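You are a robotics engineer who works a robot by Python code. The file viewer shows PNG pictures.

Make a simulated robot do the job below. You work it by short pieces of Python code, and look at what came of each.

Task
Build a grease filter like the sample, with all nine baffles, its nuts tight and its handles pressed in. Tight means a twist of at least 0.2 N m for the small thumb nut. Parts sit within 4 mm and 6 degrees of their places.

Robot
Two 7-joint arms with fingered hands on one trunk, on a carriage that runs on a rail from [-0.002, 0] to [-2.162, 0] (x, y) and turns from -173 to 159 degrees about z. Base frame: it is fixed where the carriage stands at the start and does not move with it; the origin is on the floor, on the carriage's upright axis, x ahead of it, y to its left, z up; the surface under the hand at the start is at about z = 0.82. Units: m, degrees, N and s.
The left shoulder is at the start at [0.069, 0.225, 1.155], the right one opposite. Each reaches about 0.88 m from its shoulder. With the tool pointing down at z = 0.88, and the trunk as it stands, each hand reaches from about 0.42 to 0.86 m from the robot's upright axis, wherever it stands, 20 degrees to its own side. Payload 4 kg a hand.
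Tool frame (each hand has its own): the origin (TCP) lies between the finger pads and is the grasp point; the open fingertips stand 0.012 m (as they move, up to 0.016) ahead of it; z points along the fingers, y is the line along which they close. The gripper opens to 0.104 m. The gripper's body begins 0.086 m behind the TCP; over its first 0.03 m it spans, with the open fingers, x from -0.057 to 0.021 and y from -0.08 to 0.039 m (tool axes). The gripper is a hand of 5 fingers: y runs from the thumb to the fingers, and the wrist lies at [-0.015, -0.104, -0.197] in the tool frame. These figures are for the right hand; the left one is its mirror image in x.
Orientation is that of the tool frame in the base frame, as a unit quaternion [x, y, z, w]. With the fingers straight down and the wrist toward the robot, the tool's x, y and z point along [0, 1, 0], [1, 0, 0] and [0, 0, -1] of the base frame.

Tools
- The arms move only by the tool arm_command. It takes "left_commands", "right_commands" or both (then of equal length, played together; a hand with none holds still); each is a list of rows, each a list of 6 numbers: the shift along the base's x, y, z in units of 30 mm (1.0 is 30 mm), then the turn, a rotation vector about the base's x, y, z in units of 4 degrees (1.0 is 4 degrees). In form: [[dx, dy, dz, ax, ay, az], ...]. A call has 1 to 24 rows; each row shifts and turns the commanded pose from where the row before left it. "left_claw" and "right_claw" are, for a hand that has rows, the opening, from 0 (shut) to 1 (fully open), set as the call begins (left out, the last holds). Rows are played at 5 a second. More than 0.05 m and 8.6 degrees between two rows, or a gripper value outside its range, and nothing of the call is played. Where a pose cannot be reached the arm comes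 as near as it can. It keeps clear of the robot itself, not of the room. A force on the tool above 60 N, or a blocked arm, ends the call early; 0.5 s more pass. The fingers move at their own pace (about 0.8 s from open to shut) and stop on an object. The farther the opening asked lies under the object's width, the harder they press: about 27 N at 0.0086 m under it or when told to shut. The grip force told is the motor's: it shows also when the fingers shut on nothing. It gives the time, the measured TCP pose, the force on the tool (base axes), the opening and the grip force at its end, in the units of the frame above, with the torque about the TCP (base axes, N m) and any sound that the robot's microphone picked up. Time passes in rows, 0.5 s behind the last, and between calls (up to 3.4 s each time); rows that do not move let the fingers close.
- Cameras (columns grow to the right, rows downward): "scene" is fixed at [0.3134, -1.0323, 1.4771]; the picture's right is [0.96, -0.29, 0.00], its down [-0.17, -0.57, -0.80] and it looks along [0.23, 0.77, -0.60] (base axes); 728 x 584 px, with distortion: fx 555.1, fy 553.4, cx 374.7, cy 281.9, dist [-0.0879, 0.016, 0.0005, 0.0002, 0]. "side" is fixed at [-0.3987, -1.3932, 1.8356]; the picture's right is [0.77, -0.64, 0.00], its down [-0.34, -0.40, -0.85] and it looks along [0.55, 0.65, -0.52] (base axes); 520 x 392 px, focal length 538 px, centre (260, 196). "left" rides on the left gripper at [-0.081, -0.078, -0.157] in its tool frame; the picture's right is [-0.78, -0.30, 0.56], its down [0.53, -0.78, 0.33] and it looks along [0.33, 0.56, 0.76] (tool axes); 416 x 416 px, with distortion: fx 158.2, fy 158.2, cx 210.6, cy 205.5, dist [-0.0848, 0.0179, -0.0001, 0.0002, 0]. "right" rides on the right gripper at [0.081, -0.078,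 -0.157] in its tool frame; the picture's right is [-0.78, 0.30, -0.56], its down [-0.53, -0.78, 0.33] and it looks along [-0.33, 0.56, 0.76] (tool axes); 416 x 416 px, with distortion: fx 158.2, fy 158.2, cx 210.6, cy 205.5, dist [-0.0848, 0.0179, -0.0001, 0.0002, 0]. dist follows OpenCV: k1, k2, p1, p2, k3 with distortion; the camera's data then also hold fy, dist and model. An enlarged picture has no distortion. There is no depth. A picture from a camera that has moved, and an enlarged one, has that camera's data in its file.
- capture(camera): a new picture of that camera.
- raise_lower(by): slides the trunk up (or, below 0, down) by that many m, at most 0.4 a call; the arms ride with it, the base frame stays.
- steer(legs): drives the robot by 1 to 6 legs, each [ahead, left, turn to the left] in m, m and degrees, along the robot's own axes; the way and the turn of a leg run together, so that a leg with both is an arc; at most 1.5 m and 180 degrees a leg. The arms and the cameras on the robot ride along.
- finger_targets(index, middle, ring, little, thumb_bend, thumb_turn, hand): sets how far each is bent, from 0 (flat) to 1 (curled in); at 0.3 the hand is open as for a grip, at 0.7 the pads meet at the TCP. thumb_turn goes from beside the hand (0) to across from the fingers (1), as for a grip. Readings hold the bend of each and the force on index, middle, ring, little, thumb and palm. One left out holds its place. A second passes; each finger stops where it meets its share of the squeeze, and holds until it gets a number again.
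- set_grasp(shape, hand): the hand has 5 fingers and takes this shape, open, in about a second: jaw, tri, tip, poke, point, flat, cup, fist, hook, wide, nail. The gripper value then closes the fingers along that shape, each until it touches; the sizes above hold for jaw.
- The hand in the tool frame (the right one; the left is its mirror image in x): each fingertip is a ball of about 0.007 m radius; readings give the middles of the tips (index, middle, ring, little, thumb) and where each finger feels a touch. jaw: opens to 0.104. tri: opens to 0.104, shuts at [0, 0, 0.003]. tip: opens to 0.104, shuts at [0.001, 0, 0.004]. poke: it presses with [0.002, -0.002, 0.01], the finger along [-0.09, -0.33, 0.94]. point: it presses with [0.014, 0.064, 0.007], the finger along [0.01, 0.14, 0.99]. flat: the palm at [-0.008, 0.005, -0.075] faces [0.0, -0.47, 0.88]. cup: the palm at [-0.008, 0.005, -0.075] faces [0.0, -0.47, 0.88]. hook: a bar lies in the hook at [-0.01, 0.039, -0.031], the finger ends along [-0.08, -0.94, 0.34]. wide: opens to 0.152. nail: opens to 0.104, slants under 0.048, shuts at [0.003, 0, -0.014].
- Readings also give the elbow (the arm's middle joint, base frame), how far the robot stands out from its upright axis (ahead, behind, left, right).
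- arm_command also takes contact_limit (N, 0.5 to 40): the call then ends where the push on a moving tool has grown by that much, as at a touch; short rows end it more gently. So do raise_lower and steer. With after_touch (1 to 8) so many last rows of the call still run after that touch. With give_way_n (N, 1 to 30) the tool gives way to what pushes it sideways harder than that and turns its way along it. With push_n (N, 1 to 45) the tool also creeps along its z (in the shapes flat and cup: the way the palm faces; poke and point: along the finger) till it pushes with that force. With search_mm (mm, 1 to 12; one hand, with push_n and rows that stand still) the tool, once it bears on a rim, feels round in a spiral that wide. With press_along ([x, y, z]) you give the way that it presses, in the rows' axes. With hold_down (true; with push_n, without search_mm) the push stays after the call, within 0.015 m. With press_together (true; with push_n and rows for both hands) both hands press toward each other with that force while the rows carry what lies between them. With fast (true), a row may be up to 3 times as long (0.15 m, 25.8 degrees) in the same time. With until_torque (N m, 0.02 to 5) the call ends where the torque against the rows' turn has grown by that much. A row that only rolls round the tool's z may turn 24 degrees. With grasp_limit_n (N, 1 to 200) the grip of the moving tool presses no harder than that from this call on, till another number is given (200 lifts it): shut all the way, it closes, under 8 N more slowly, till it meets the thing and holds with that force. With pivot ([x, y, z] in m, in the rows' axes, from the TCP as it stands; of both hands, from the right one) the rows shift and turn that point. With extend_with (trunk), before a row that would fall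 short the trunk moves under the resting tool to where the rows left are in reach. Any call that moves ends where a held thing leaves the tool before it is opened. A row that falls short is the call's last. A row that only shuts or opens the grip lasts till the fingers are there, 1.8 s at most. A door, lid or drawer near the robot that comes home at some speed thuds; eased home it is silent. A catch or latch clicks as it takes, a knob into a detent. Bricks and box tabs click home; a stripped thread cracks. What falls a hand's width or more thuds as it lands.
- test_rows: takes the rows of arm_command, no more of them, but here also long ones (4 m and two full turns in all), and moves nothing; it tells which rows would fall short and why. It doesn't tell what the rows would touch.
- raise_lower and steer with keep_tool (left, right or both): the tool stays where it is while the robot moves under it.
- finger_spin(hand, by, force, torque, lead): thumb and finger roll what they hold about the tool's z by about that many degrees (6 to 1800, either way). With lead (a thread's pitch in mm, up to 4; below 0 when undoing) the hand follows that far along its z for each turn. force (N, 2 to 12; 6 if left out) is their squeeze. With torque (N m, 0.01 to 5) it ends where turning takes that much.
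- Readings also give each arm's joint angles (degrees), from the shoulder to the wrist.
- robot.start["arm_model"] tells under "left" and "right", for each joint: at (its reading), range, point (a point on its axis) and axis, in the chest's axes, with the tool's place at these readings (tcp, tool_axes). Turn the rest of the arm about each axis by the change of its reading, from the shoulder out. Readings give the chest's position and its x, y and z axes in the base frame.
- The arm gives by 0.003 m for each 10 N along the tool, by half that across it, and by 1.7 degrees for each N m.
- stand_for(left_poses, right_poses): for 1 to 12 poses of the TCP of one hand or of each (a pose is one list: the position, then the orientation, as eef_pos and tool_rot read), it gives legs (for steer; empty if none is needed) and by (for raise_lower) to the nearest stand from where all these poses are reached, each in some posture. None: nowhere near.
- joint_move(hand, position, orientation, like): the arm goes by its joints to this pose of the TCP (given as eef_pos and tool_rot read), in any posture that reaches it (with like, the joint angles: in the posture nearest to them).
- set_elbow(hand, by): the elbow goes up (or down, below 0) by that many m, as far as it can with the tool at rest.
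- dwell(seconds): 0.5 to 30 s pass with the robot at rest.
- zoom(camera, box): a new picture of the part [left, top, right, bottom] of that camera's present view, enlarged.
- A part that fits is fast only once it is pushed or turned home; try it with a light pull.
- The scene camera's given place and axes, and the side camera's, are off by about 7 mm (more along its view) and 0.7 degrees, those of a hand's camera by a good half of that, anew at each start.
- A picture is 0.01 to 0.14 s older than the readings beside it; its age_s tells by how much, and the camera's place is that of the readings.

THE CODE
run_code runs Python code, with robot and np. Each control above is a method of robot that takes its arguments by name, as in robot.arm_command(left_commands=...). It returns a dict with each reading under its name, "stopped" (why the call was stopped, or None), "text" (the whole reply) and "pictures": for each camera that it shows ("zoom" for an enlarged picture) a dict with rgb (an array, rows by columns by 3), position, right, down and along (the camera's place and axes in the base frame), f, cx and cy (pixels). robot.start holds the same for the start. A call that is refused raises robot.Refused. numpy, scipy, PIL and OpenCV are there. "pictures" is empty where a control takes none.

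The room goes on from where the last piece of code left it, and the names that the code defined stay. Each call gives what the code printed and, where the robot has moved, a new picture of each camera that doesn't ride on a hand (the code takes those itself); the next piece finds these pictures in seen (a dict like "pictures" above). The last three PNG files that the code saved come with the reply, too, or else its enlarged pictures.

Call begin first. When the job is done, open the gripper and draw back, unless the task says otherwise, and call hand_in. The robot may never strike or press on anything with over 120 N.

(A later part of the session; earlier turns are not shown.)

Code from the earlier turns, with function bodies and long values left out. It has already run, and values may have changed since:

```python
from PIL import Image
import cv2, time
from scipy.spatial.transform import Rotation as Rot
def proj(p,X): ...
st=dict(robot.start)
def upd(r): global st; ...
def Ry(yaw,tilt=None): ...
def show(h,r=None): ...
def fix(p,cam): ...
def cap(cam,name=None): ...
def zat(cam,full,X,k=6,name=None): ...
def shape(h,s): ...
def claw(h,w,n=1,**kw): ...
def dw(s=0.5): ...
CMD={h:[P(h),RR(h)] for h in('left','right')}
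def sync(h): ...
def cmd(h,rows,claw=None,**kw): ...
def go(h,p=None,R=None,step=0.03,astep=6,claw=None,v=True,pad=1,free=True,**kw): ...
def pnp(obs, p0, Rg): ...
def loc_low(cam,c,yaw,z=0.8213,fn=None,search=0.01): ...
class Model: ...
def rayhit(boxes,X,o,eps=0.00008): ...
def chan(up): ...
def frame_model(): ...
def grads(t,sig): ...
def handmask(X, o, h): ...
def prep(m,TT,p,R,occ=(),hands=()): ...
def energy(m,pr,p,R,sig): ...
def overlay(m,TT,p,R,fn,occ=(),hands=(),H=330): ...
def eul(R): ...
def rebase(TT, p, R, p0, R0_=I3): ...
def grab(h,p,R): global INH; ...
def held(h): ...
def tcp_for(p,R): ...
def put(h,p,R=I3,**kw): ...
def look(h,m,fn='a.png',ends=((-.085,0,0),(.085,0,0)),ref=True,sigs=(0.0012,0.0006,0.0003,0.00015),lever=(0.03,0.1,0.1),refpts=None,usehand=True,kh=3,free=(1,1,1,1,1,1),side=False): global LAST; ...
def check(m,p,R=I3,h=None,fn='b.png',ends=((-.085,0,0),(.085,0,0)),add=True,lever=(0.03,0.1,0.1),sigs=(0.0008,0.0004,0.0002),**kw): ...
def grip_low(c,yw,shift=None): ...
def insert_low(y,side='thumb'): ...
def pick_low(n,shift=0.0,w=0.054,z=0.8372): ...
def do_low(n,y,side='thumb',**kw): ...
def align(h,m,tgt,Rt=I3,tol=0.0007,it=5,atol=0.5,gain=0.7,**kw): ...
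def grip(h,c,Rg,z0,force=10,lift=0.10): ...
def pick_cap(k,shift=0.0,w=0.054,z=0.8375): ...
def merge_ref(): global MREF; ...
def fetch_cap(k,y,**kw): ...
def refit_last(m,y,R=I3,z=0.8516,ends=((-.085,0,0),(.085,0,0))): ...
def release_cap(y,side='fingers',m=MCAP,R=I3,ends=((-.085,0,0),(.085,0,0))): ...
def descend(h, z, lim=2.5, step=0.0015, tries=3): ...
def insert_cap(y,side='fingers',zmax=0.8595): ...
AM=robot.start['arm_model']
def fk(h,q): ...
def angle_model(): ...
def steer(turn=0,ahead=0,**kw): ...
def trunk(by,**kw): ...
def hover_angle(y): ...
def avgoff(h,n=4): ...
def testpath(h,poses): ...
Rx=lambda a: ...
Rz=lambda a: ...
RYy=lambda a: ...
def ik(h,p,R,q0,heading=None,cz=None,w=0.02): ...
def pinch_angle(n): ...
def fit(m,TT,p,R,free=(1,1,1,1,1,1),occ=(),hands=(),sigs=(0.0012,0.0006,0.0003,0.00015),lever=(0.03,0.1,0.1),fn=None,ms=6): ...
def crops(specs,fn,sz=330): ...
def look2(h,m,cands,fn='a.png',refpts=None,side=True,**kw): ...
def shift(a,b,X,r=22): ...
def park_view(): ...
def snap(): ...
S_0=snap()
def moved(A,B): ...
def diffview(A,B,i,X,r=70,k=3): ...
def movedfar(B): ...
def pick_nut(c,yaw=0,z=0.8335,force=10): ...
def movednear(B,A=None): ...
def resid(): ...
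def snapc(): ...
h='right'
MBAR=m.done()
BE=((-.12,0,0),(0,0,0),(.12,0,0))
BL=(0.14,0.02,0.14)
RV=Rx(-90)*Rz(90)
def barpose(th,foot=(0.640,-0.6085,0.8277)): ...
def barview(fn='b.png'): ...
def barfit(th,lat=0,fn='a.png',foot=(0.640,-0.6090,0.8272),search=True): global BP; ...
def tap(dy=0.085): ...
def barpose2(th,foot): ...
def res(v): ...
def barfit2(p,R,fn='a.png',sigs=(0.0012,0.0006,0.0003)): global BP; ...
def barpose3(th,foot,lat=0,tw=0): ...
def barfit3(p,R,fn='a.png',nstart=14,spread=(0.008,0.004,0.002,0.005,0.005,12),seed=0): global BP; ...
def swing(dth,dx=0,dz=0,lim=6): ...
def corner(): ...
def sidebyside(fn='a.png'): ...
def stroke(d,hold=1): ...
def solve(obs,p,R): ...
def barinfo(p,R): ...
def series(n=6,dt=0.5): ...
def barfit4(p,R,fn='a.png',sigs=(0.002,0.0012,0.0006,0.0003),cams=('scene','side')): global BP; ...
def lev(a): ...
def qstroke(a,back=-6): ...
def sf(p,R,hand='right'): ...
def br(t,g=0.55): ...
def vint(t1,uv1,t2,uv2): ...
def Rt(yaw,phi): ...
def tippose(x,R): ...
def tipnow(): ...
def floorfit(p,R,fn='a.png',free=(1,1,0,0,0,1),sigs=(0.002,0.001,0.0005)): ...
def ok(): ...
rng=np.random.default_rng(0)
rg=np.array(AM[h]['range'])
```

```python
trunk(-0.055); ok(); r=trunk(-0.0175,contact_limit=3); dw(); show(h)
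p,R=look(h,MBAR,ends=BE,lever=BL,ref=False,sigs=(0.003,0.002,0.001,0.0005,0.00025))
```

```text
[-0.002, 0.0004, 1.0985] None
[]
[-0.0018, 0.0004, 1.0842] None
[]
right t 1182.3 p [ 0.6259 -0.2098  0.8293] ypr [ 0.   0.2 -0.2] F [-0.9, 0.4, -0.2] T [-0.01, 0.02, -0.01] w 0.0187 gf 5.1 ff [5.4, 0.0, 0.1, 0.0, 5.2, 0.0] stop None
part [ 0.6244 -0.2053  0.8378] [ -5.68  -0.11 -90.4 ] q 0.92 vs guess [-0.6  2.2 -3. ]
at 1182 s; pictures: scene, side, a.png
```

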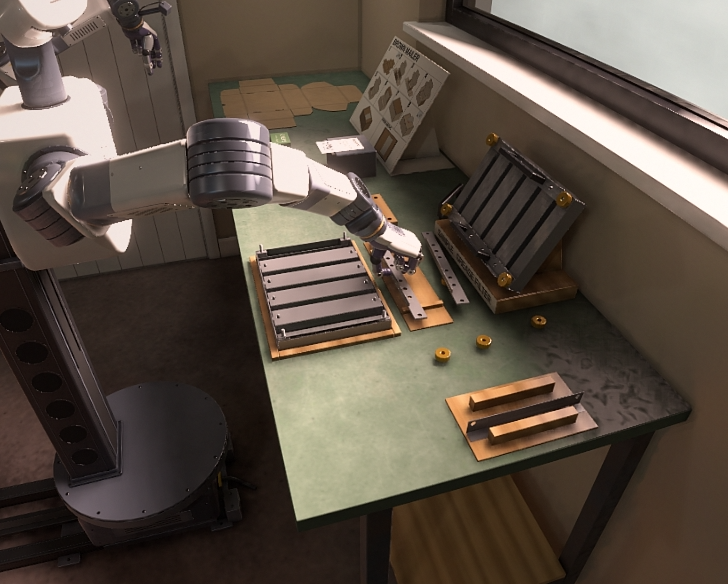

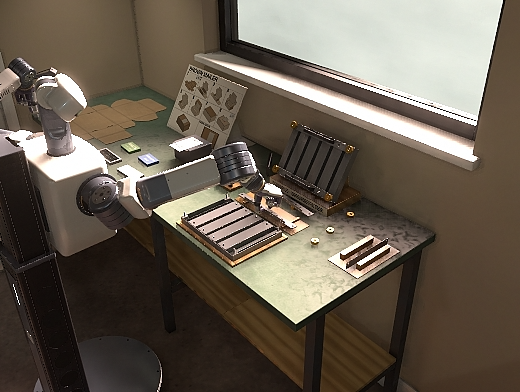

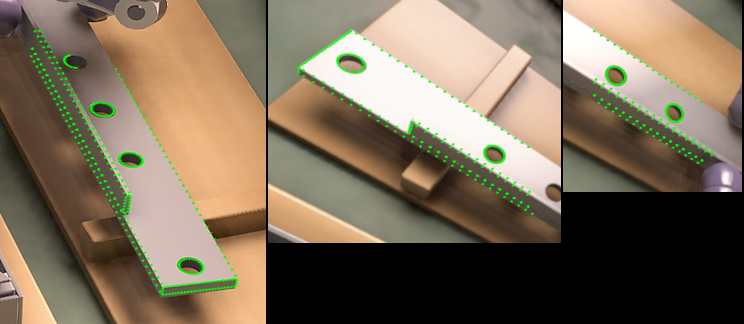

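```python
claw(h,0.040,3); trunk(0.072)
go(h,[0.55,-0.40,1.08],Ry(-20),v=True); print(st['right_joint angles'],st['right_elbow'])
pS,RS=np.array([0.55,-0.42,1.15]),Ry(-15)
go(h,pS,RS,v=False)
qn,e,el=ik('right',pS,RS,np.array([60,66,-12,100,72,-100,25.])); print(qn,e,el)
try:
    r=upd(robot.joint_move(hand=h,position=list(map(float,pS)),orientation=list(map(float,RS.as_quat())),like=list(map(float,qn)))); sync(h); show(h); print(st['right_joint angles'],st['right_elbow'])
except robot.Refused as ex: print('refused',ex)
pb,Rb=check(MBAR,np.array([0.6245,-0.2055,0.838]),Rz(-90.4),ends=BE,add=False,lever=BL,fn='b.png',free=(1,1,0,0,0,1))
resid()
```

```text
[-0.0015, 0.0001, 1.1533] None
[]
right t 1187.9 p [ 0.549  -0.3976  1.0806] ypr [-19.9  -0.3   0.4] F [0.3, 0.3, -0.1] T [-0.02, 0.03, 0.01] w 0.0401 gf 0.1 ff [0.0, 0.0, 0.0, 0.1, 0.0, 0.0] stop None
[-21.8, 113.6, 28.9, 108.8, 81.6, -65.4, 58.4] [0.1621, -0.5225, 1.2805]
[  69.   60.  -23.  100.   57. -110.   32.] 0.0 [ 0.257 -0.507  1.108]
right t 1193.8 p [ 0.5508 -0.4196  1.1478] ypr [-15.    0.2   0. ] F [0.0, 0.3, -0.2] T [-0.05, -0.01, -0.02] w 0.0401 gf 0.1 ff [0.0, 0.0, 0.1, 0.1, 0.0, 0.1] stop None
[85.3, 70.4, -49.3, 100.0, 68.6, -98.3, 37.4] [0.2208, -0.5319, 1.1567]
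seated [ 0.6242 -0.2086  0.838 ] [  0.     0.   -92.25] 0.93
RESID near (array([-0.076, -0.097]), 0.985) far (array([-0.037, -0.055]), 0.995)
at 1194 s; pictures: scene, side, b.png
```

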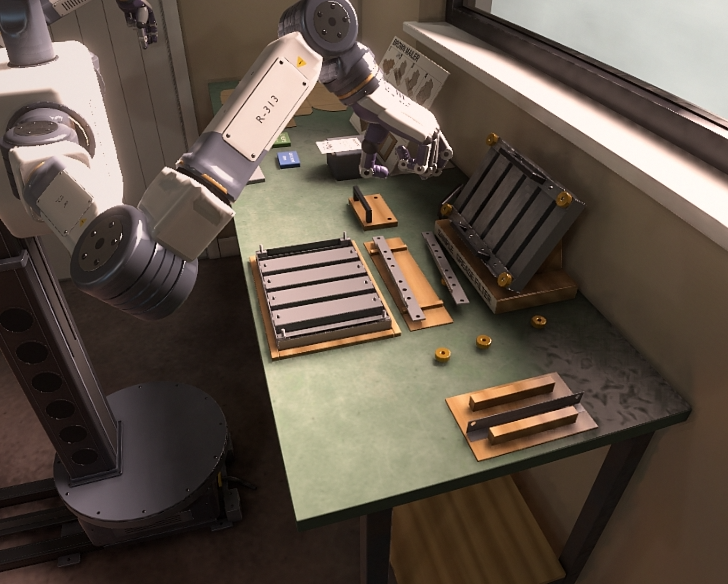

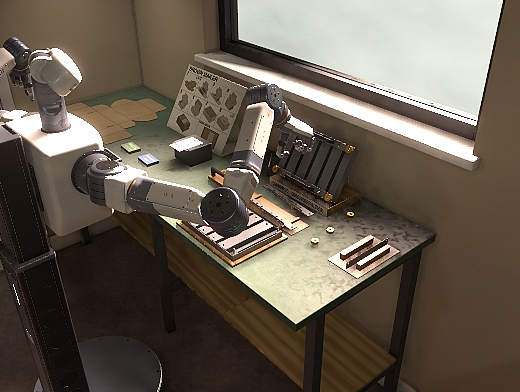

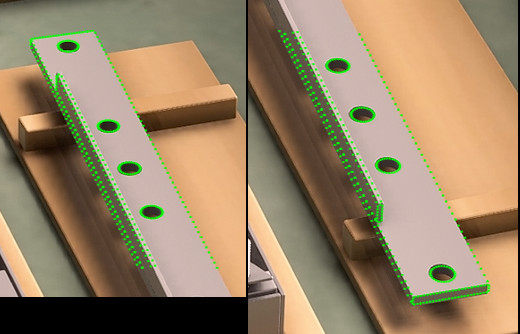

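```python
S_1=snap()
for X in ([0.608,-0.597,0.846],[0.601,-0.611,0.827],[0.600,-0.597,0.829],[0.626,-0.62,0.846],[0.626,-0.555,0.846],[0.596,-0.644,0.826]):
    print(X,shift(S_0[0],S_1[0],np.array(X),20))
for X in ([0.784,-0.597,0.846],[0.791,-0.611,0.827],[0.764,-0.62,0.846]):
    print(X,shift(S_0[1],S_1[1],np.array(X),20))
def dif(a,b,X,k=3):
    u,v=proj(a,np.array(X))[0].astype(int); g=lambda t:cv2.GaussianBlur(t['rgb'].astype(np.float32).mean(2),(0,0),0.8)[v-80:v+70,u-90:u+110]
    A,B=g(a),g(b); B=B*A.mean()/B.mean(); return cv2.resize(np.clip(128+(B-A)*4,0,255).astype(np.uint8),None,fx=k,fy=k,interpolation=cv2.INTER_NEAREST)
Image.fromarray(np.hstack([dif(S_0[0],S_1[0],[0.618,-0.606,0.832]),dif(S_0[1],S_1[1],[0.775,-0.606,0.836])])).save('a.png')
```

```text
[0.608, -0.597, 0.846] (array([-0.083, -0.094]), 0.981)
[0.601, -0.611, 0.827] (array([-0.081, -0.147]), 0.977)
[0.6, -0.597, 0.829] (array([-0.069, -0.035]), 0.993)
[0.626, -0.62, 0.846] (array([0.034, 0.052]), 1.0)
[0.626, -0.555, 0.846] (array([-0.004, -0.007]), 1.0)
[0.596, -0.644, 0.826] (array([ 0.018, -0.012]), 0.999)
[0.784, -0.597, 0.846] (array([-0.029, -0.062]), 0.995)
[0.791, -0.611, 0.827] (array([-0.035, -0.057]), 0.994)
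[0.764, -0.62, 0.846] (array([-0.126, -0.264]), 0.943)
at 1194 s; pictures: a.png
```

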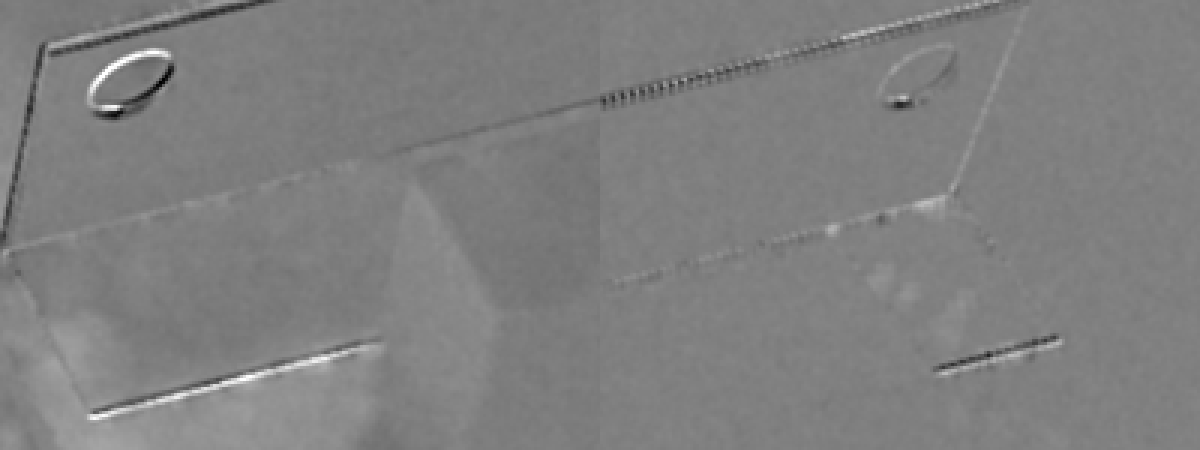

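```python
def mkbar(sg):
    m=Model()
    m.extr([(-.012,0),(.012,0),(.012,-.003),(-.012,-.003)],-.143,.143)
    m.extr([(sg*.012,0.0001),(sg*.0105,0.0001),(sg*.0105,.007),(sg*.012,.007)],-.107,.107)
    for x in(.135,.081,.054,.027):
        for s in(-1,1): m.circ((s*x,0,0),0.0037); m.circ((s*x,0,-0.003),0.0037)
    m.box(np.array([-.143,-.012,-.003]),np.array([.143,.012,0])); m.box(np.array([-.107,sg*.012,0]),np.array([.107,sg*.0105,.007]))
    return m.done()
MBAR2=mkbar(+1)
# face pinch: hand axes in the bar frame (bar x down, bar y toward the robot, bar z = top face normal)
RFB=Rot.from_matrix(np.array([[-1,0,0],[0,0,-1],[0,-1,0.]]).T)
print((RV*RFB).as_matrix().round(2))
def facepose(p,R,s=-0.125): return p+R.apply([s,0.003,-0.0015]),R*RFB
testpath(h,[([0.624,-0.21,0.95],Ry(0)),([0.624,-0.21,0.838],Ry(0)),([0.62,-0.21,1.04],Ry(0)),([0.62,-0.45,1.04],Ry(0)),([0.63,-0.55,1.04],Rx(-45)*Ry(0)),([0.64,-0.605,1.03],Rx(-90)*Ry(0)),([0.64,-0.60,0.97],Rx(-95)*Ry(0)),([0.64,-0.53,0.97],Rx(-90)*Ry(0))])
q=np.array(st['right_joint angles'])
for th,ft in ((22,(0.638,-0.6075,0.8265)),(0,(0.638,-0.603,0.828)),(-33,(0.636,-0.597,0.829)),(-42,(0.636,-0.592,0.831))):
    pp,Rr=facepose(*barpose3(th,ft)); print(th,pp,ik(h,pp,Rr,np.array([40,50,0,80,30,0,0.])))
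```

```text
[[ 0.  0.  1.]
 [-0. -1.  0.]
 [ 1. -0.  0.]]
every row is in reach
22 [ 0.635  -0.5085  1.0755] (array([ 32.,  -6.,  46., 106.,  19., -26.,  30.]), np.float64(0.0), array([ 0.267, -0.192,  0.872]))
0 [ 0.635  -0.6045  1.096 ] (array([ 44.,   4.,  54.,  98.,   8., -44.,  52.]), np.float64(0.0), array([ 0.321, -0.25 ,  0.918]))
-33 [ 0.633  -0.7442  1.0529] (array([ 48.,  28.,  53.,  71.,  11., -57.,  82.]), np.float64(0.0), array([ 0.308, -0.386,  0.964]))
-42 [ 0.633  -0.7724  1.0292] (array([ 46.,  35.,  50.,  61.,  17., -57.,  90.]), np.float64(0.0), array([ 0.288, -0.423,  0.977]))
at 1194 s; pictures: scene, side
```

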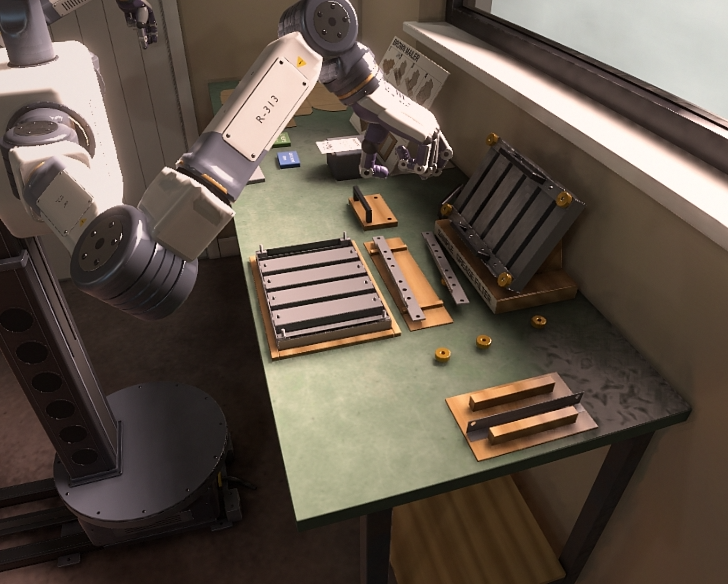

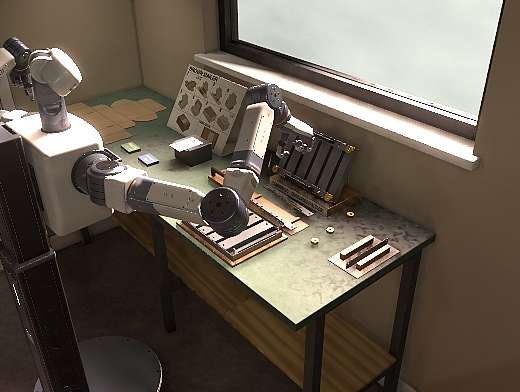

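```python
pb=np.array([0.6242,-0.2086,0.838]); Rb=Rz(-92.25+180)
shape(h,'tri'); Rg=Ry(-2.25)
tcp=pb+Rg.apply([0.0,0.0006,0]); 
go(h,[tcp[0],tcp[1],0.93],Rg,claw=0.038/0.104,v=False); go(h,[tcp[0],tcp[1],0.865],Rg,step=0.015,v=False)
o=avgoff(h,2); print(o,st['right_joint angles'])
r=go(h,np.array([tcp[0],tcp[1],0.839])-o,step=0.003,contact_limit=3,free=False)
claw(h,0.0,4,grasp_limit_n=11); show(h); print(st[h+'_fingertips'])
grab(h,pb,Rb); t=CMD[h][0].copy()
go(h,t+[0,0,0.03],step=0.005)
def ok():
    w=st[h+'_gripper_width']; ff=st['right_finger forces']; good=w>0.014 and ff[4]>2 and ff[2]<1 and not st['stopped']
    if not good: print('GRIP?',w,ff,st['stopped'])
    return good
if ok():
    cmd(h,[[0,0,0.6,0,0,0],[0,0,-0.6,0,0,0],[0.5,0,0,0,0,0],[-0.5,0,0,0,0,0],[0,0.7,0,0,0,1],[0,-0.7,0,0,0,-1],[0]*6]); dw(5); show(h); print(st[h+'_fingertips'])
    p,R=look(h,MBAR2,ends=BE,lever=BL,ref=False)
    crops([('scene',p,0.04),(h,p,0.04),('side',p,0.04)],'b.png')
```

```text
[[ 0.0012  0.0013  0.0005]
 [-0.0004 -0.0009  0.0009]]
[0.0004 0.0002 0.0007] [61.6, 48.2, -67.6, 100.9, 41.3, -72.1, 57.1]
right t 1204.1 p [ 0.625  -0.2086  0.838 ] ypr [-2.4 -0.2 -0.1] F [-0.4, 0.3, -0.7] T [0.01, 0.01, -0.05] w 0.0385 gf 0.0 ff [0.1, 0.0, 0.0, 0.0, 0.0, 0.0] stop None
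right t 1205.9 p [ 0.6252 -0.2087  0.838 ] ypr [-2.4 -0.2 -0.1] F [-0.6, 0.3, 0.1] T [0.0, 0.01, -0.02] w 0.0196 gf 10.5 ff [5.1, 4.9, 0.1, 0.0, 9.8, 0.0] stop None
[[0.0092, 0.0159, 0.0039], [-0.0092, 0.0158, 0.0045], [-0.0253, -0.0066, -0.0614], [-0.0366, -0.0079, -0.0684], [0.0, -0.0187, 0.0028]]
right t 1207.6 p [ 0.624  -0.2089  0.8689] ypr [-2.4 -0.2 -0.1] F [0.6, -0.5, -0.6] T [-0.01, -0.01, 0.01] w 0.0197 gf 10.9 ff [4.9, 4.9, 0.0, 0.0, 9.7, 0.0] stop None
right t 1213.8 p [ 0.6306 -0.2075  0.868 ] ypr [-2.4 -0.2 -0.1] F [-0.4, 0.0, 0.2] T [0.01, 0.02, 0.01] w 0.0 gf 11.0 ff [0.0, 0.0, 0.0, 0.0, 0.0, 0.1] stop None
[[0.0083, 0.004, 0.0045], [-0.0098, 0.0028, 0.0022], [-0.0246, -0.0048, -0.065], [-0.0372, -0.0048, -0.0702], [-0.0003, -0.0029, 0.002]]
part [ 0.6328 -0.2085  0.8685] [-12.34  -5.39  86.86] q 0.41 vs guess [ 2.9  0.1 -0.9]
at 1214 s; pictures: scene, side, a.png, b.png
```

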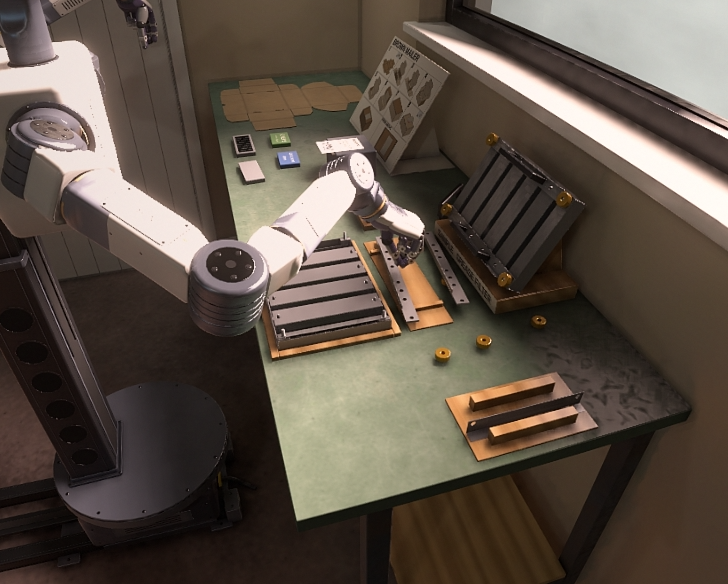

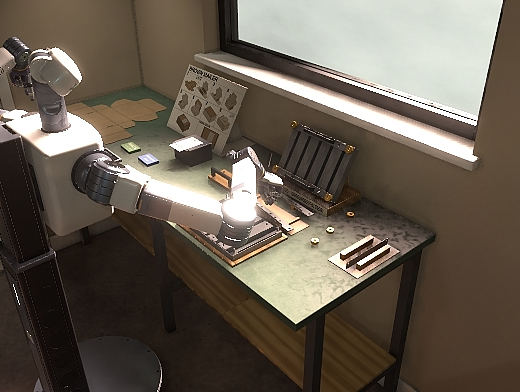

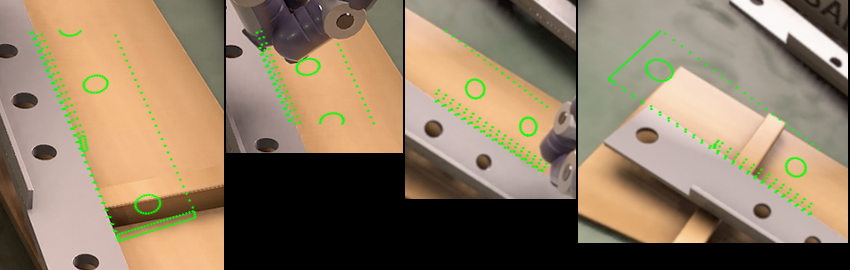

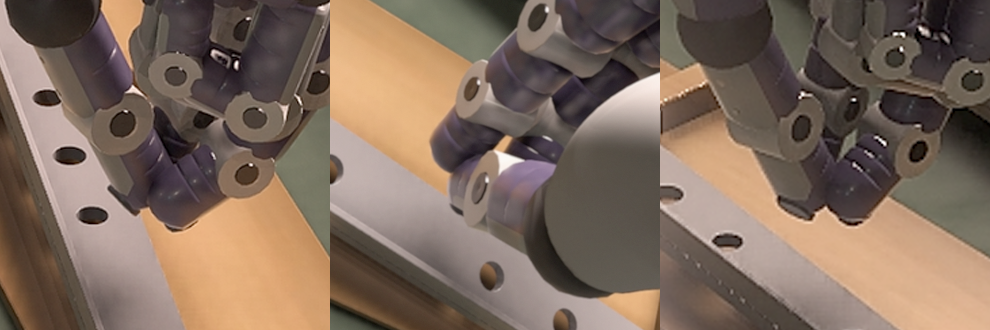

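```python
go(h,[0.62,-0.209,0.92],Ry(0),v=False); shape(h,'nail'); claw(h,0.036,3); dw()
f=cap('scene'); a=zat('scene',f,np.array([0.615,-0.31,0.837]),6,'a.png')
pb,Rb=check(MBAR2,np.array([0.615,-0.2086,0.838]),Rz(89),h=h,ends=BE,add=False,lever=BL,fn='b.png',free=(1,1,0,0,0,1),sigs=(0.003,0.002,0.001,0.0005,0.00025))
```

```text
seated [ 0.621  -0.2094  0.838 ] [ 0.   0.  83.9] 0.97
at 1218 s; pictures: scene, side, a.png, b.png
```

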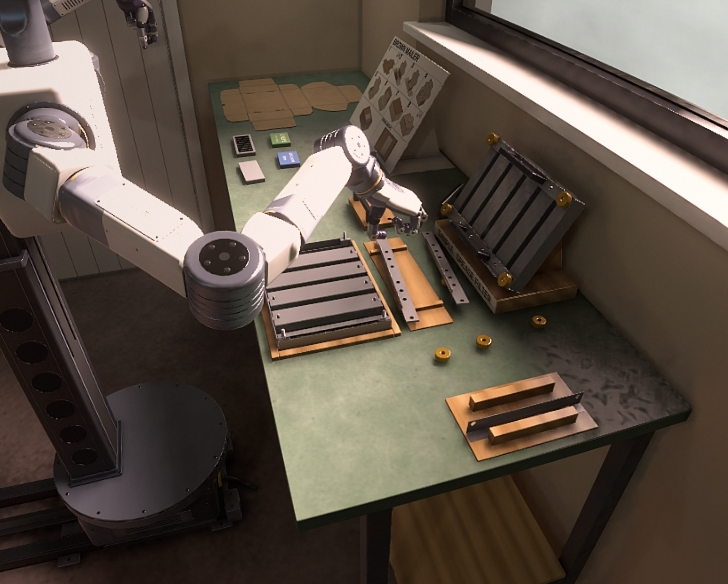

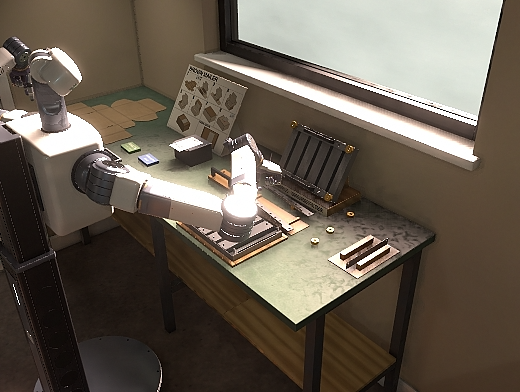

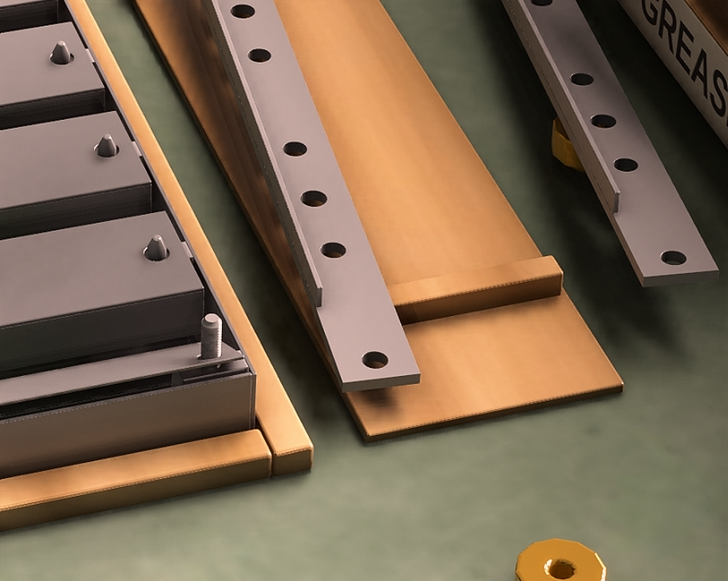

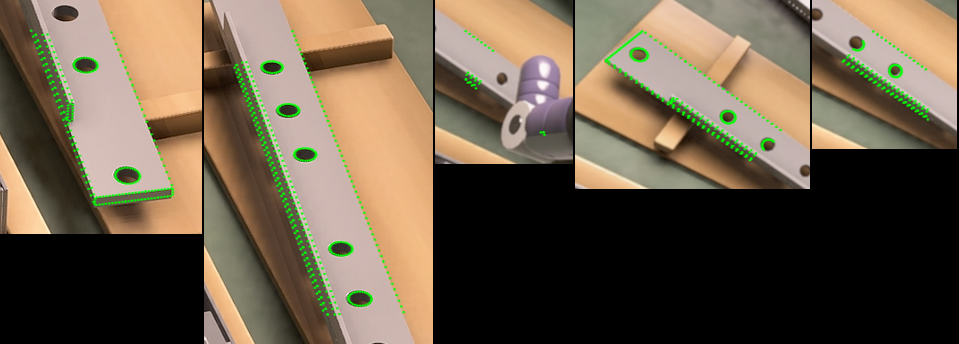

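```python
def nailbar(pb,Rb,yaw,force=5,dz=-0.0097):
    Rg=Ry(yaw); tgt=pb-Rg.apply([0.0026,-0.0004,0])
    go(h,[tgt[0],tgt[1],pb[2]+0.018],Rg,step=0.015,v=False); o=avgoff(h,2); print(o)
    r=go(h,np.array([tgt[0],tgt[1],pb[2]+dz])-o,step=0.003,contact_limit=3,free=False)
    claw(h,0.0,5,grasp_limit_n=force); show(h); print(st[h+'_fingertips']); grab(h,pb,Rb)
nailbar(pb,Rb,-6.1)
crops([('scene',pb,0.03),(h,pb,0.03),('side',pb,0.03)],'b.png')
t=CMD[h][0].copy(); go(h,t+[0.008,0,0.02],Ry(-2),step=0.005,astep=1)
if ok():
    cmd(h,[[0,0,0.5,0,0,0],[0,0,-0.5,0,0,0],[0.5,0,0,0,0,0],[-0.5,0,0,0,0,0],[0,0.7,0,0,0,1],[0,-0.7,0,0,0,-1],[0]*6]); dw(5); show(h); print(st[h+'_fingertips'])
if ok():
    p,R=look(h,MBAR2,ends=BE,lever=BL,ref=False,sigs=(0.002,0.001,0.0005,0.00025)); print(INH[0])
    crops([('scene',p,0.03),(h,p,0.03),('side',p,0.03)],'c.png')
```

```text
[[-0.001   0.0006 -0.0002]
 [ 0.0005  0.0001  0.0007]]
[-0.0003  0.0004  0.0003]
right t 1224.5 p [ 0.6225 -0.2113  0.8273] ypr [-5.8  0.4  0.1] F [3.1, -0.4, -0.1] T [0.02, 0.09, 0.03] w 0.0363 gf 0.1 ff [0.1, 0.0, 0.0, 0.1, 2.6, 0.1] stop None
right t 1226.7 p [ 0.6205 -0.211   0.8275] ypr [-5.8  0.3  0.2] F [-0.5, 0.4, 1.4] T [-0.03, -0.04, 0.04] w 0.0192 gf 5.0 ff [5.3, 0.0, 0.0, 0.0, 5.8, 0.0] stop None
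[[0.0024, 0.0162, -0.0138], [-0.0089, -0.003, -0.0572], [-0.0251, -0.0061, -0.0634], [-0.0377, -0.0059, -0.0684], [0.0026, -0.0187, -0.0154]]
right t 1228.2 p [ 0.6286 -0.2105  0.8481] ypr [-1.9  0.2 -0.2] F [-0.5, 0.1, -0.4] T [-0.03, 0.04, 0.02] w 0.0188 gf 5.1 ff [4.2, 0.1, 0.1, 0.1, 4.3, 0.0] stop None
right t 1235.1 p [ 0.6298 -0.2123  0.847 ] ypr [-2.1  0.1 -0.2] F [-0.8, 0.1, -0.9] T [0.03, -0.02, 0.0] w 0.0194 gf 5.4 ff [4.8, 0.1, 0.0, 0.0, 4.8, 0.1] stop None
[[0.0033, 0.016, -0.0142], [-0.0089, -0.003, -0.0572], [-0.0263, -0.0051, -0.0641], [-0.0377, -0.0059, -0.0684], [0.0026, -0.0187, -0.0154]]
part [ 0.6277 -0.2086  0.856 ] [-1.15  2.86 86.85] q 0.88 vs guess [-0.9  0.1 -2. ]
[ 0.0031 -0.0016 -0.008 ]
at 1235 s; pictures: scene, side, b.png, a.png, c.png
```

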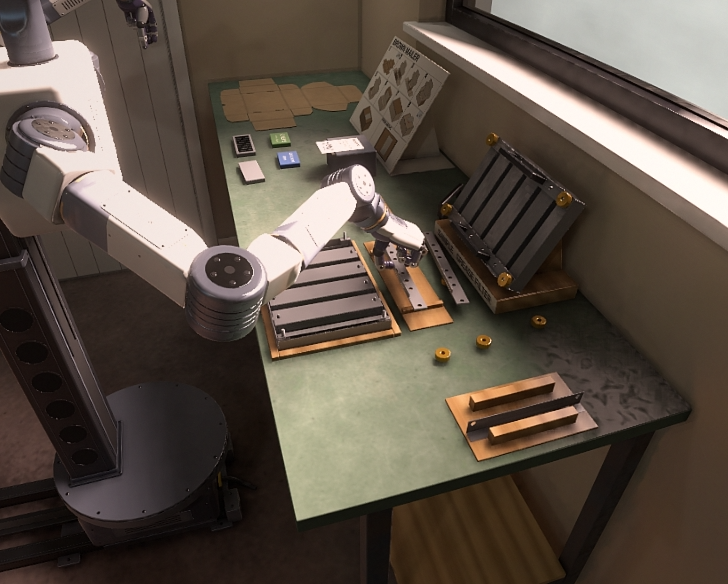

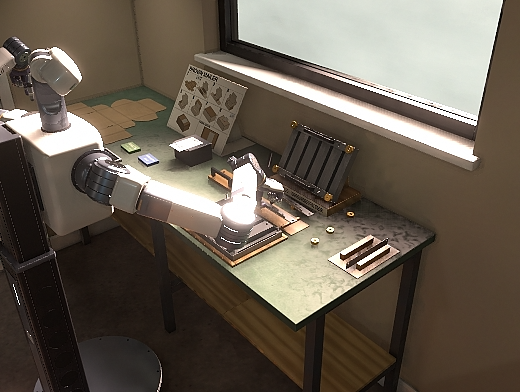

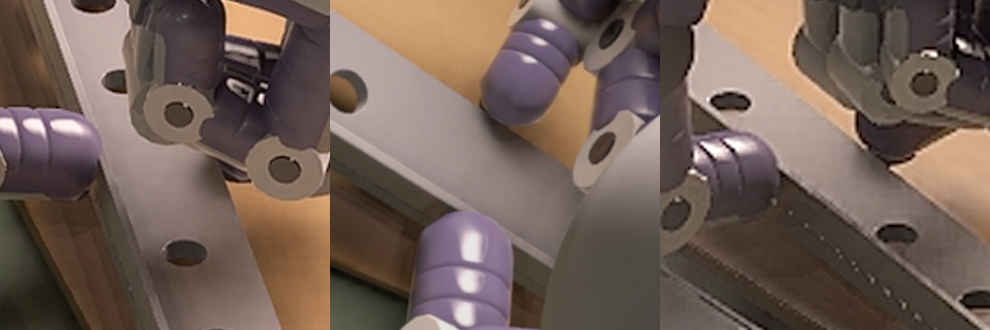

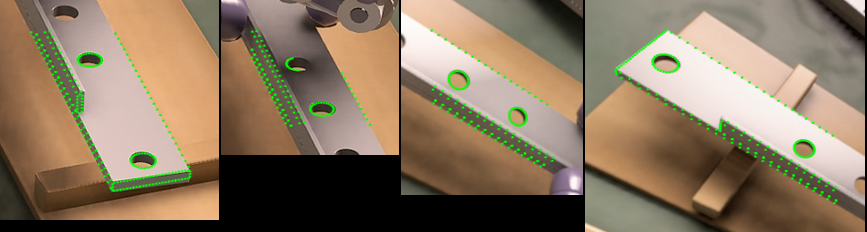

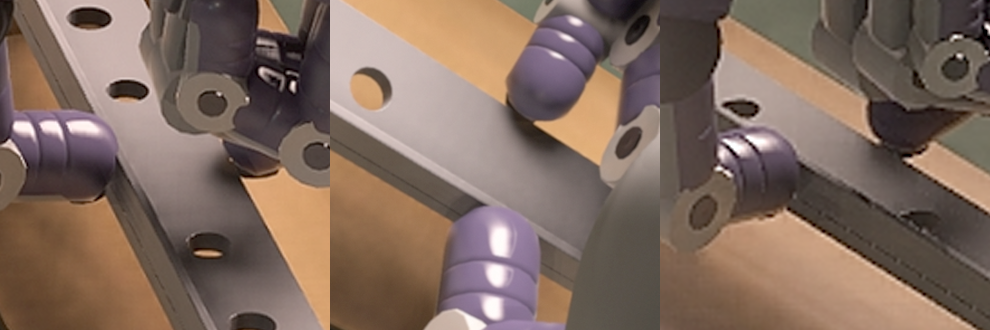

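```python
go(h,[0.625,-0.23,0.94],Ry(0),step=0.015,astep=2,v=False)
if ok(): go(h,[0.54,-0.47,0.94],Ry(0),step=0.015,v=False)
if ok(): go(h,[0.54,-0.49,0.98],Rx(-45)*Ry(0),step=0.01,astep=3,v=False)
if ok(): go(h,[0.54,-0.52,1.01],Rx(-90)*Ry(0),step=0.01,astep=3); dw(3); print(st['right_elbow'],st['right_joint angles'])
if ok():
    p,R=barfit4(*held(h)); grab(h,p,R); print(INH[0])
```

```text
right t 1248.1 p [ 0.5391 -0.5201  1.0108] ypr [ -0.1   0.1 -89.8] F [0.5, 0.1, -0.3] T [-0.03, 0.0, -0.04] w 0.0195 gf 5.2 ff [5.2, 0.1, 0.0, 0.1, 5.1, 0.0] stop None
[0.201, -0.5324, 1.0903] [57.7, 71.1, -75.9, 114.1, -14.4, -98.4, 11.1]
q 0.87 bar lean 1.53 lateral -1.59 twist -0.7 foot [ 0.541  -0.5157  0.8638] mid [ 0.5371 -0.5118  1.0067]
tips in bar frame [array([-0.0001, -0.0177,  0.0062]), array([-0.014 ,  0.0015,  0.0485]), array([-0.0316,  0.0032,  0.0549]), array([-0.0432,  0.0038,  0.0589]), array([-0.0017,  0.0169,  0.0069])]
[ 0.0036 -0.0026 -0.0082]
at 1251 s; pictures: scene, side, a.png
```

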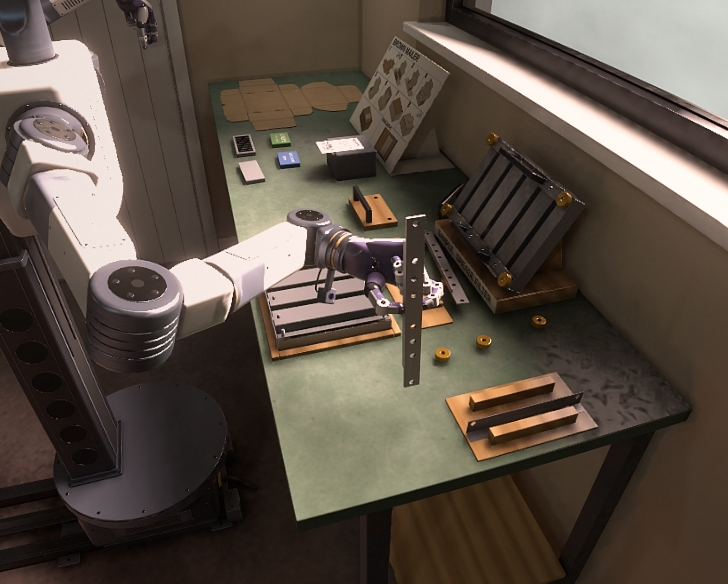

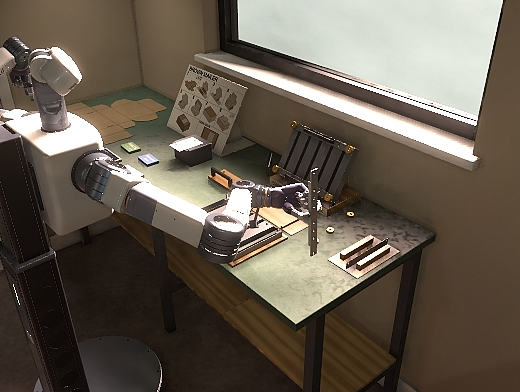

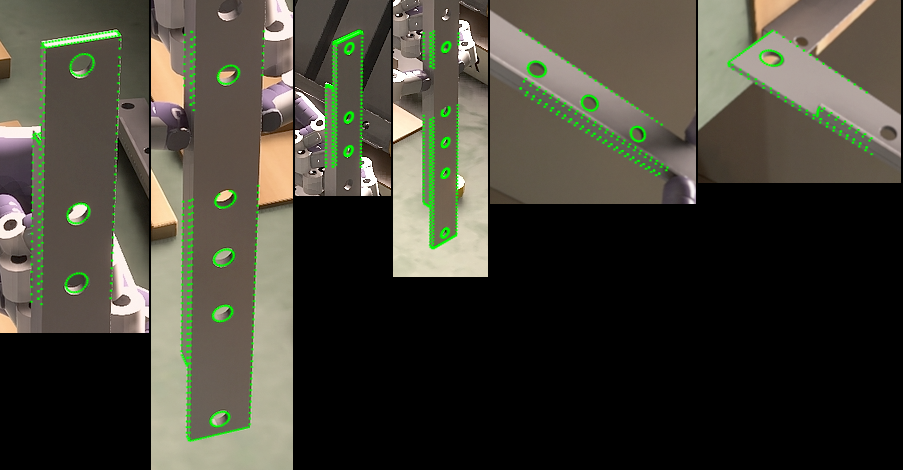

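```python
put(h,*barpose3(6,(0.600,-0.560,0.868)),step=0.012,astep=2,v=False)
if ok(): put(h,*barpose3(7,(0.638,-0.6045,0.864)),step=0.01,astep=2,free=False); dw()
if ok():
    p,R=barfit4(*held(h),sigs=(0.0012,0.0006,0.0003)); grab(h,p,R)
    put(h,*barpose3(7,(0.638,-0.6045,0.838)),step=0.004,astep=1,free=False,contact_limit=3); dw()
if ok():
    p,R=barfit4(*held(h),sigs=(0.0012,0.0006,0.0003)); grab(h,p,R)
```

```text
right t 1254.5 p [ 0.641  -0.5945  1.0114] ypr [  1.7  -1.  -95. ] F [0.2, 0.1, -0.7] T [0.02, -0.04, -0.01] w 0.0195 gf 5.0 ff [5.1, 0.0, 0.0, 0.1, 5.1, 0.1] stop None
q 0.74 bar lean 6.41 lateral 0.27 twist -1.1 foot [ 0.6388 -0.6026  0.8643] mid [ 0.6395 -0.5867  1.0064]
tips in bar frame [array([-0.0008, -0.0168,  0.0067]), array([-0.0146,  0.0036,  0.0486]), array([-0.0322,  0.0055,  0.055 ]), array([-0.0425,  0.0061,  0.0602]), array([-0.0024,  0.0179,  0.0065])]
right t 1256.8 p [ 0.6405 -0.5948  0.9846] ypr [  1.3  -2.2 -95.7] F [-0.1, -0.1, -0.3] T [-0.01, -0.02, -0.02] w 0.0195 gf 4.8 ff [5.1, 0.0, 0.0, 0.1, 5.1, 0.1] stop None
q 0.72 bar lean 6.78 lateral -0.38 twist 0.4 foot [ 0.6386 -0.6035  0.8375] mid [ 0.6377 -0.5867  0.9795]
tips in bar frame [array([-0.0008, -0.0181,  0.006 ]), array([-0.0143,  0.0017,  0.0482]), array([-0.0319,  0.0035,  0.0547]), array([-0.0422,  0.0041,  0.06  ]), array([-0.0025,  0.0165,  0.0062])]
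at 1257 s; pictures: scene, side, a.png
```

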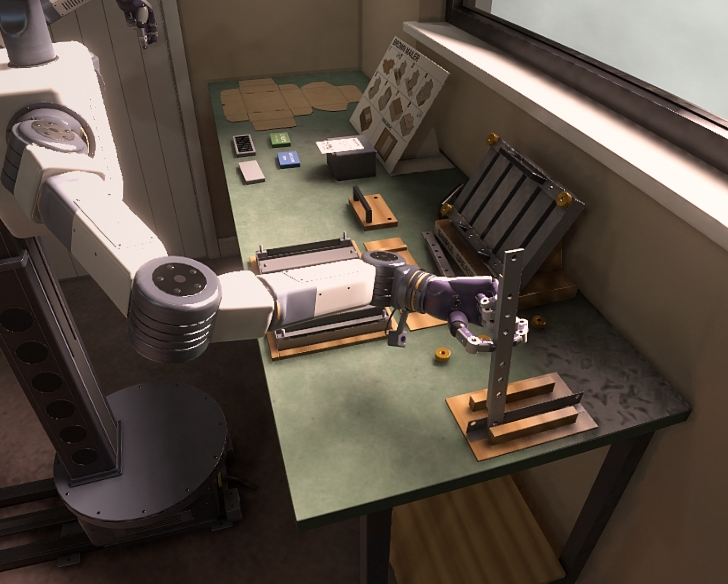

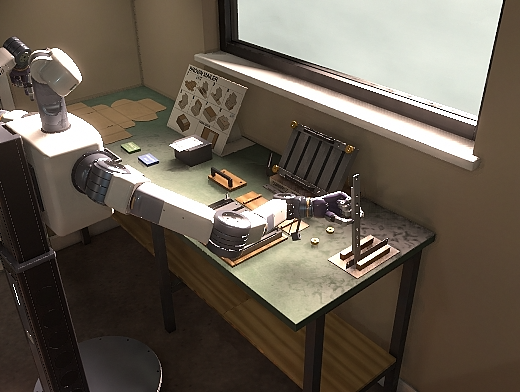

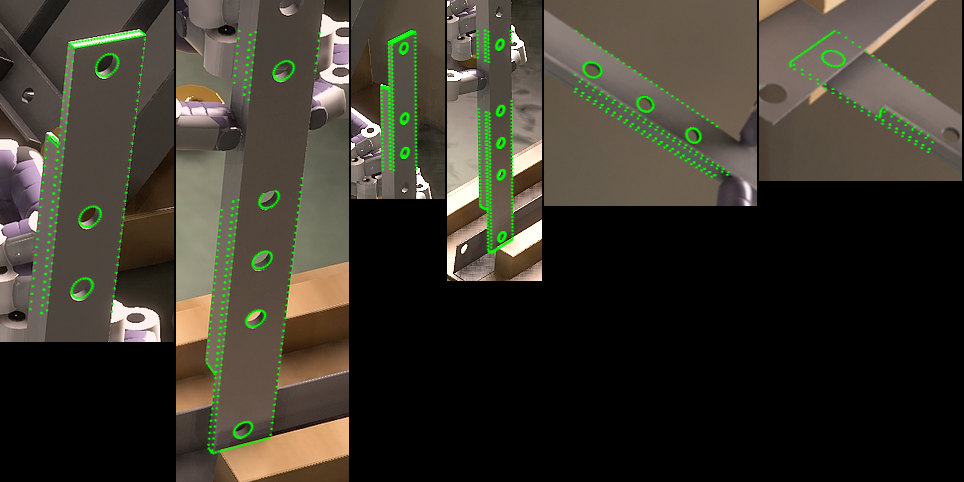

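```python
put(h,*barpose3(10,(0.638,-0.6072,0.8268)),step=0.003,astep=1,free=False); dw()
if ok():
    claw(h,0.034,3); dw(0.5); show(h)
    p,R=barfit3(*barpose3(14,(0.638,-0.607,0.8258)),nstart=4,spread=(0.002,0.002,0.001,0.006,0.012,8))
    t=CMD[h][0].copy()
    go(h,t+[0,0.025,0.004],Rx(-92)*Ry(0),step=0.004,astep=1,free=False,v=False)
    go(h,t+[0,0.052,0.010],Rx(-90)*Ry(0),step=0.003,astep=1,free=False); dw(1)
    p,R=barfit3(*barpose3(22.5,(0.638,-0.6075,0.8257)),nstart=4,spread=(0.002,0.002,0.001,0.005,0.005,4)); resid(); barview()
```

```text
right t 1258.6 p [ 0.6401 -0.5925  0.9714] ypr [  1.8  -1.3 -98.9] F [0.4, 0.1, -0.7] T [0.03, -0.03, 0.01] w 0.0195 gf 5.0 ff [5.1, 0.0, 0.0, 0.0, 5.0, 0.0] stop None
right t 1261.3 p [ 0.6399 -0.5925  0.9718] ypr [  1.8  -1.3 -98.9] F [0.0, -0.1, -0.2] T [-0.04, -0.03, 0.01] w 0.0342 gf 0.1 ff [0.0, 0.1, 0.1, 0.0, 0.1, 0.0] stop None
bar lean 15.05 lateral 0.62 twist -2.2 foot [ 0.639  -0.6071  0.8251] mid [ 0.6405 -0.5699  0.9632] 0.77
right t 1265.9 p [ 0.6408 -0.5378  0.9831] ypr [  0.1  -0.2 -89.7] F [-0.6, 0.6, 0.2] T [0.01, 0.01, 0.0] w 0.0342 gf 0.1 ff [0.1, 0.0, 0.0, 0.1, 0.0, 0.1] stop None
bar lean 22.5 lateral -0.02 twist -0.5 foot [ 0.6386 -0.6075  0.8256] mid [ 0.6386 -0.5528  0.9577] 0.79
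RESID near (array([-0.049, -0.229]), 0.994) far (array([-0.041, -0.069]), 0.993)
at 1267 s; pictures: scene, side, a.png, b.png
```

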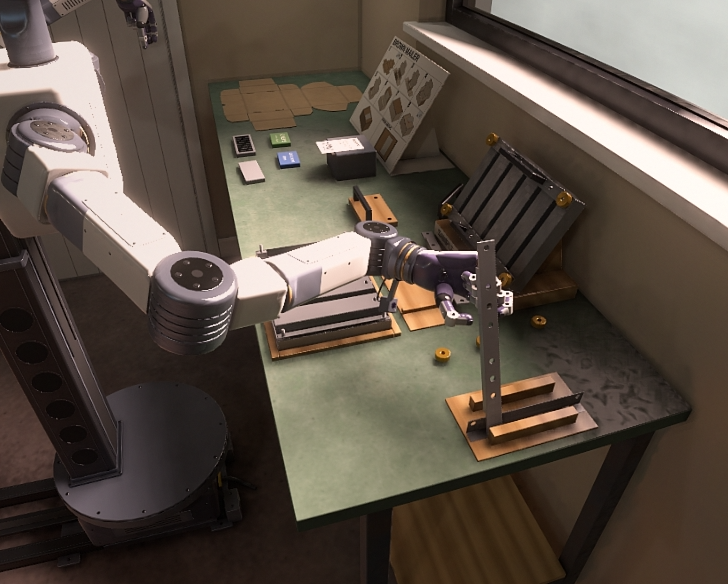

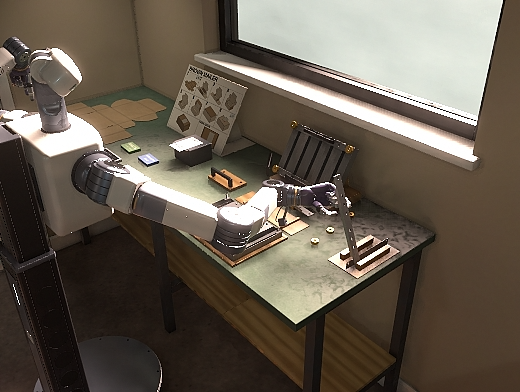

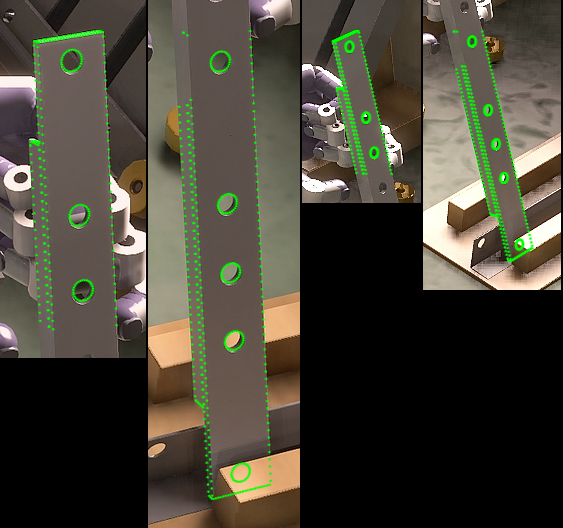

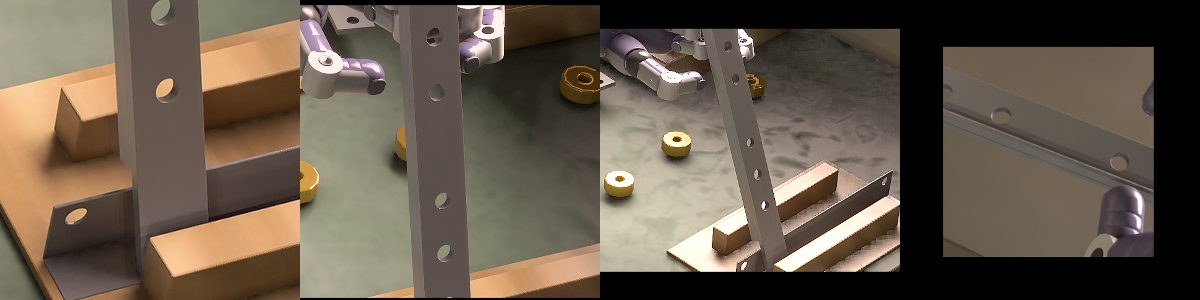

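```python
A2=snap(); HB=CMD[h][0].copy()
def meas(ref=None,v=True):
    ref=ref or A2; B=snap(); out=[]
    for i,X,r_ in ((0,[0.608,-0.597,0.846],24),(0,[0.601,-0.611,0.827],22),(1,[0.784,-0.597,0.846],24),(1,[0.791,-0.611,0.827],20)):
        try: out.append(shift(ref[i],B[i],np.array(X),r_)[0])
        except Exception: out.append(np.array([9.,9.]))
    if v: print('   near hole',out[0],'near tip',out[1],'far hole',out[2],'far tip',out[3])
    return np.array(out)
for k in range(4):
    go(h,HB+[0,-0.024,0],step=0.006,free=False,v=False); dw(3)
    if k==0: print('touched'); meas()
    go(h,HB,step=0.004,free=False,v=False); dw(0.7); meas()
barview()
```

```text
touched
   near hole [0.065 0.252] near tip [-0.061 -0.129] far hole [0.059 0.274] far tip [0.028 0.099]
   near hole [-0.005 -0.012] near tip [-0.012 -0.018] far hole [-0.    -0.004] far tip [-0.005 -0.012]
   near hole [-0.012 -0.029] near tip [-0.018 -0.03 ] far hole [ 0.002 -0.015] far tip [-0.006 -0.011]
   near hole [-0.021 -0.038] near tip [-0.034 -0.048] far hole [-0.002 -0.012] far tip [-0.008 -0.023]
   near hole [-0.021 -0.051] near tip [-0.042 -0.057] far hole [-0.004 -0.018] far tip [-0.012 -0.019]
at 1295 s; pictures: scene, side, b.png
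```

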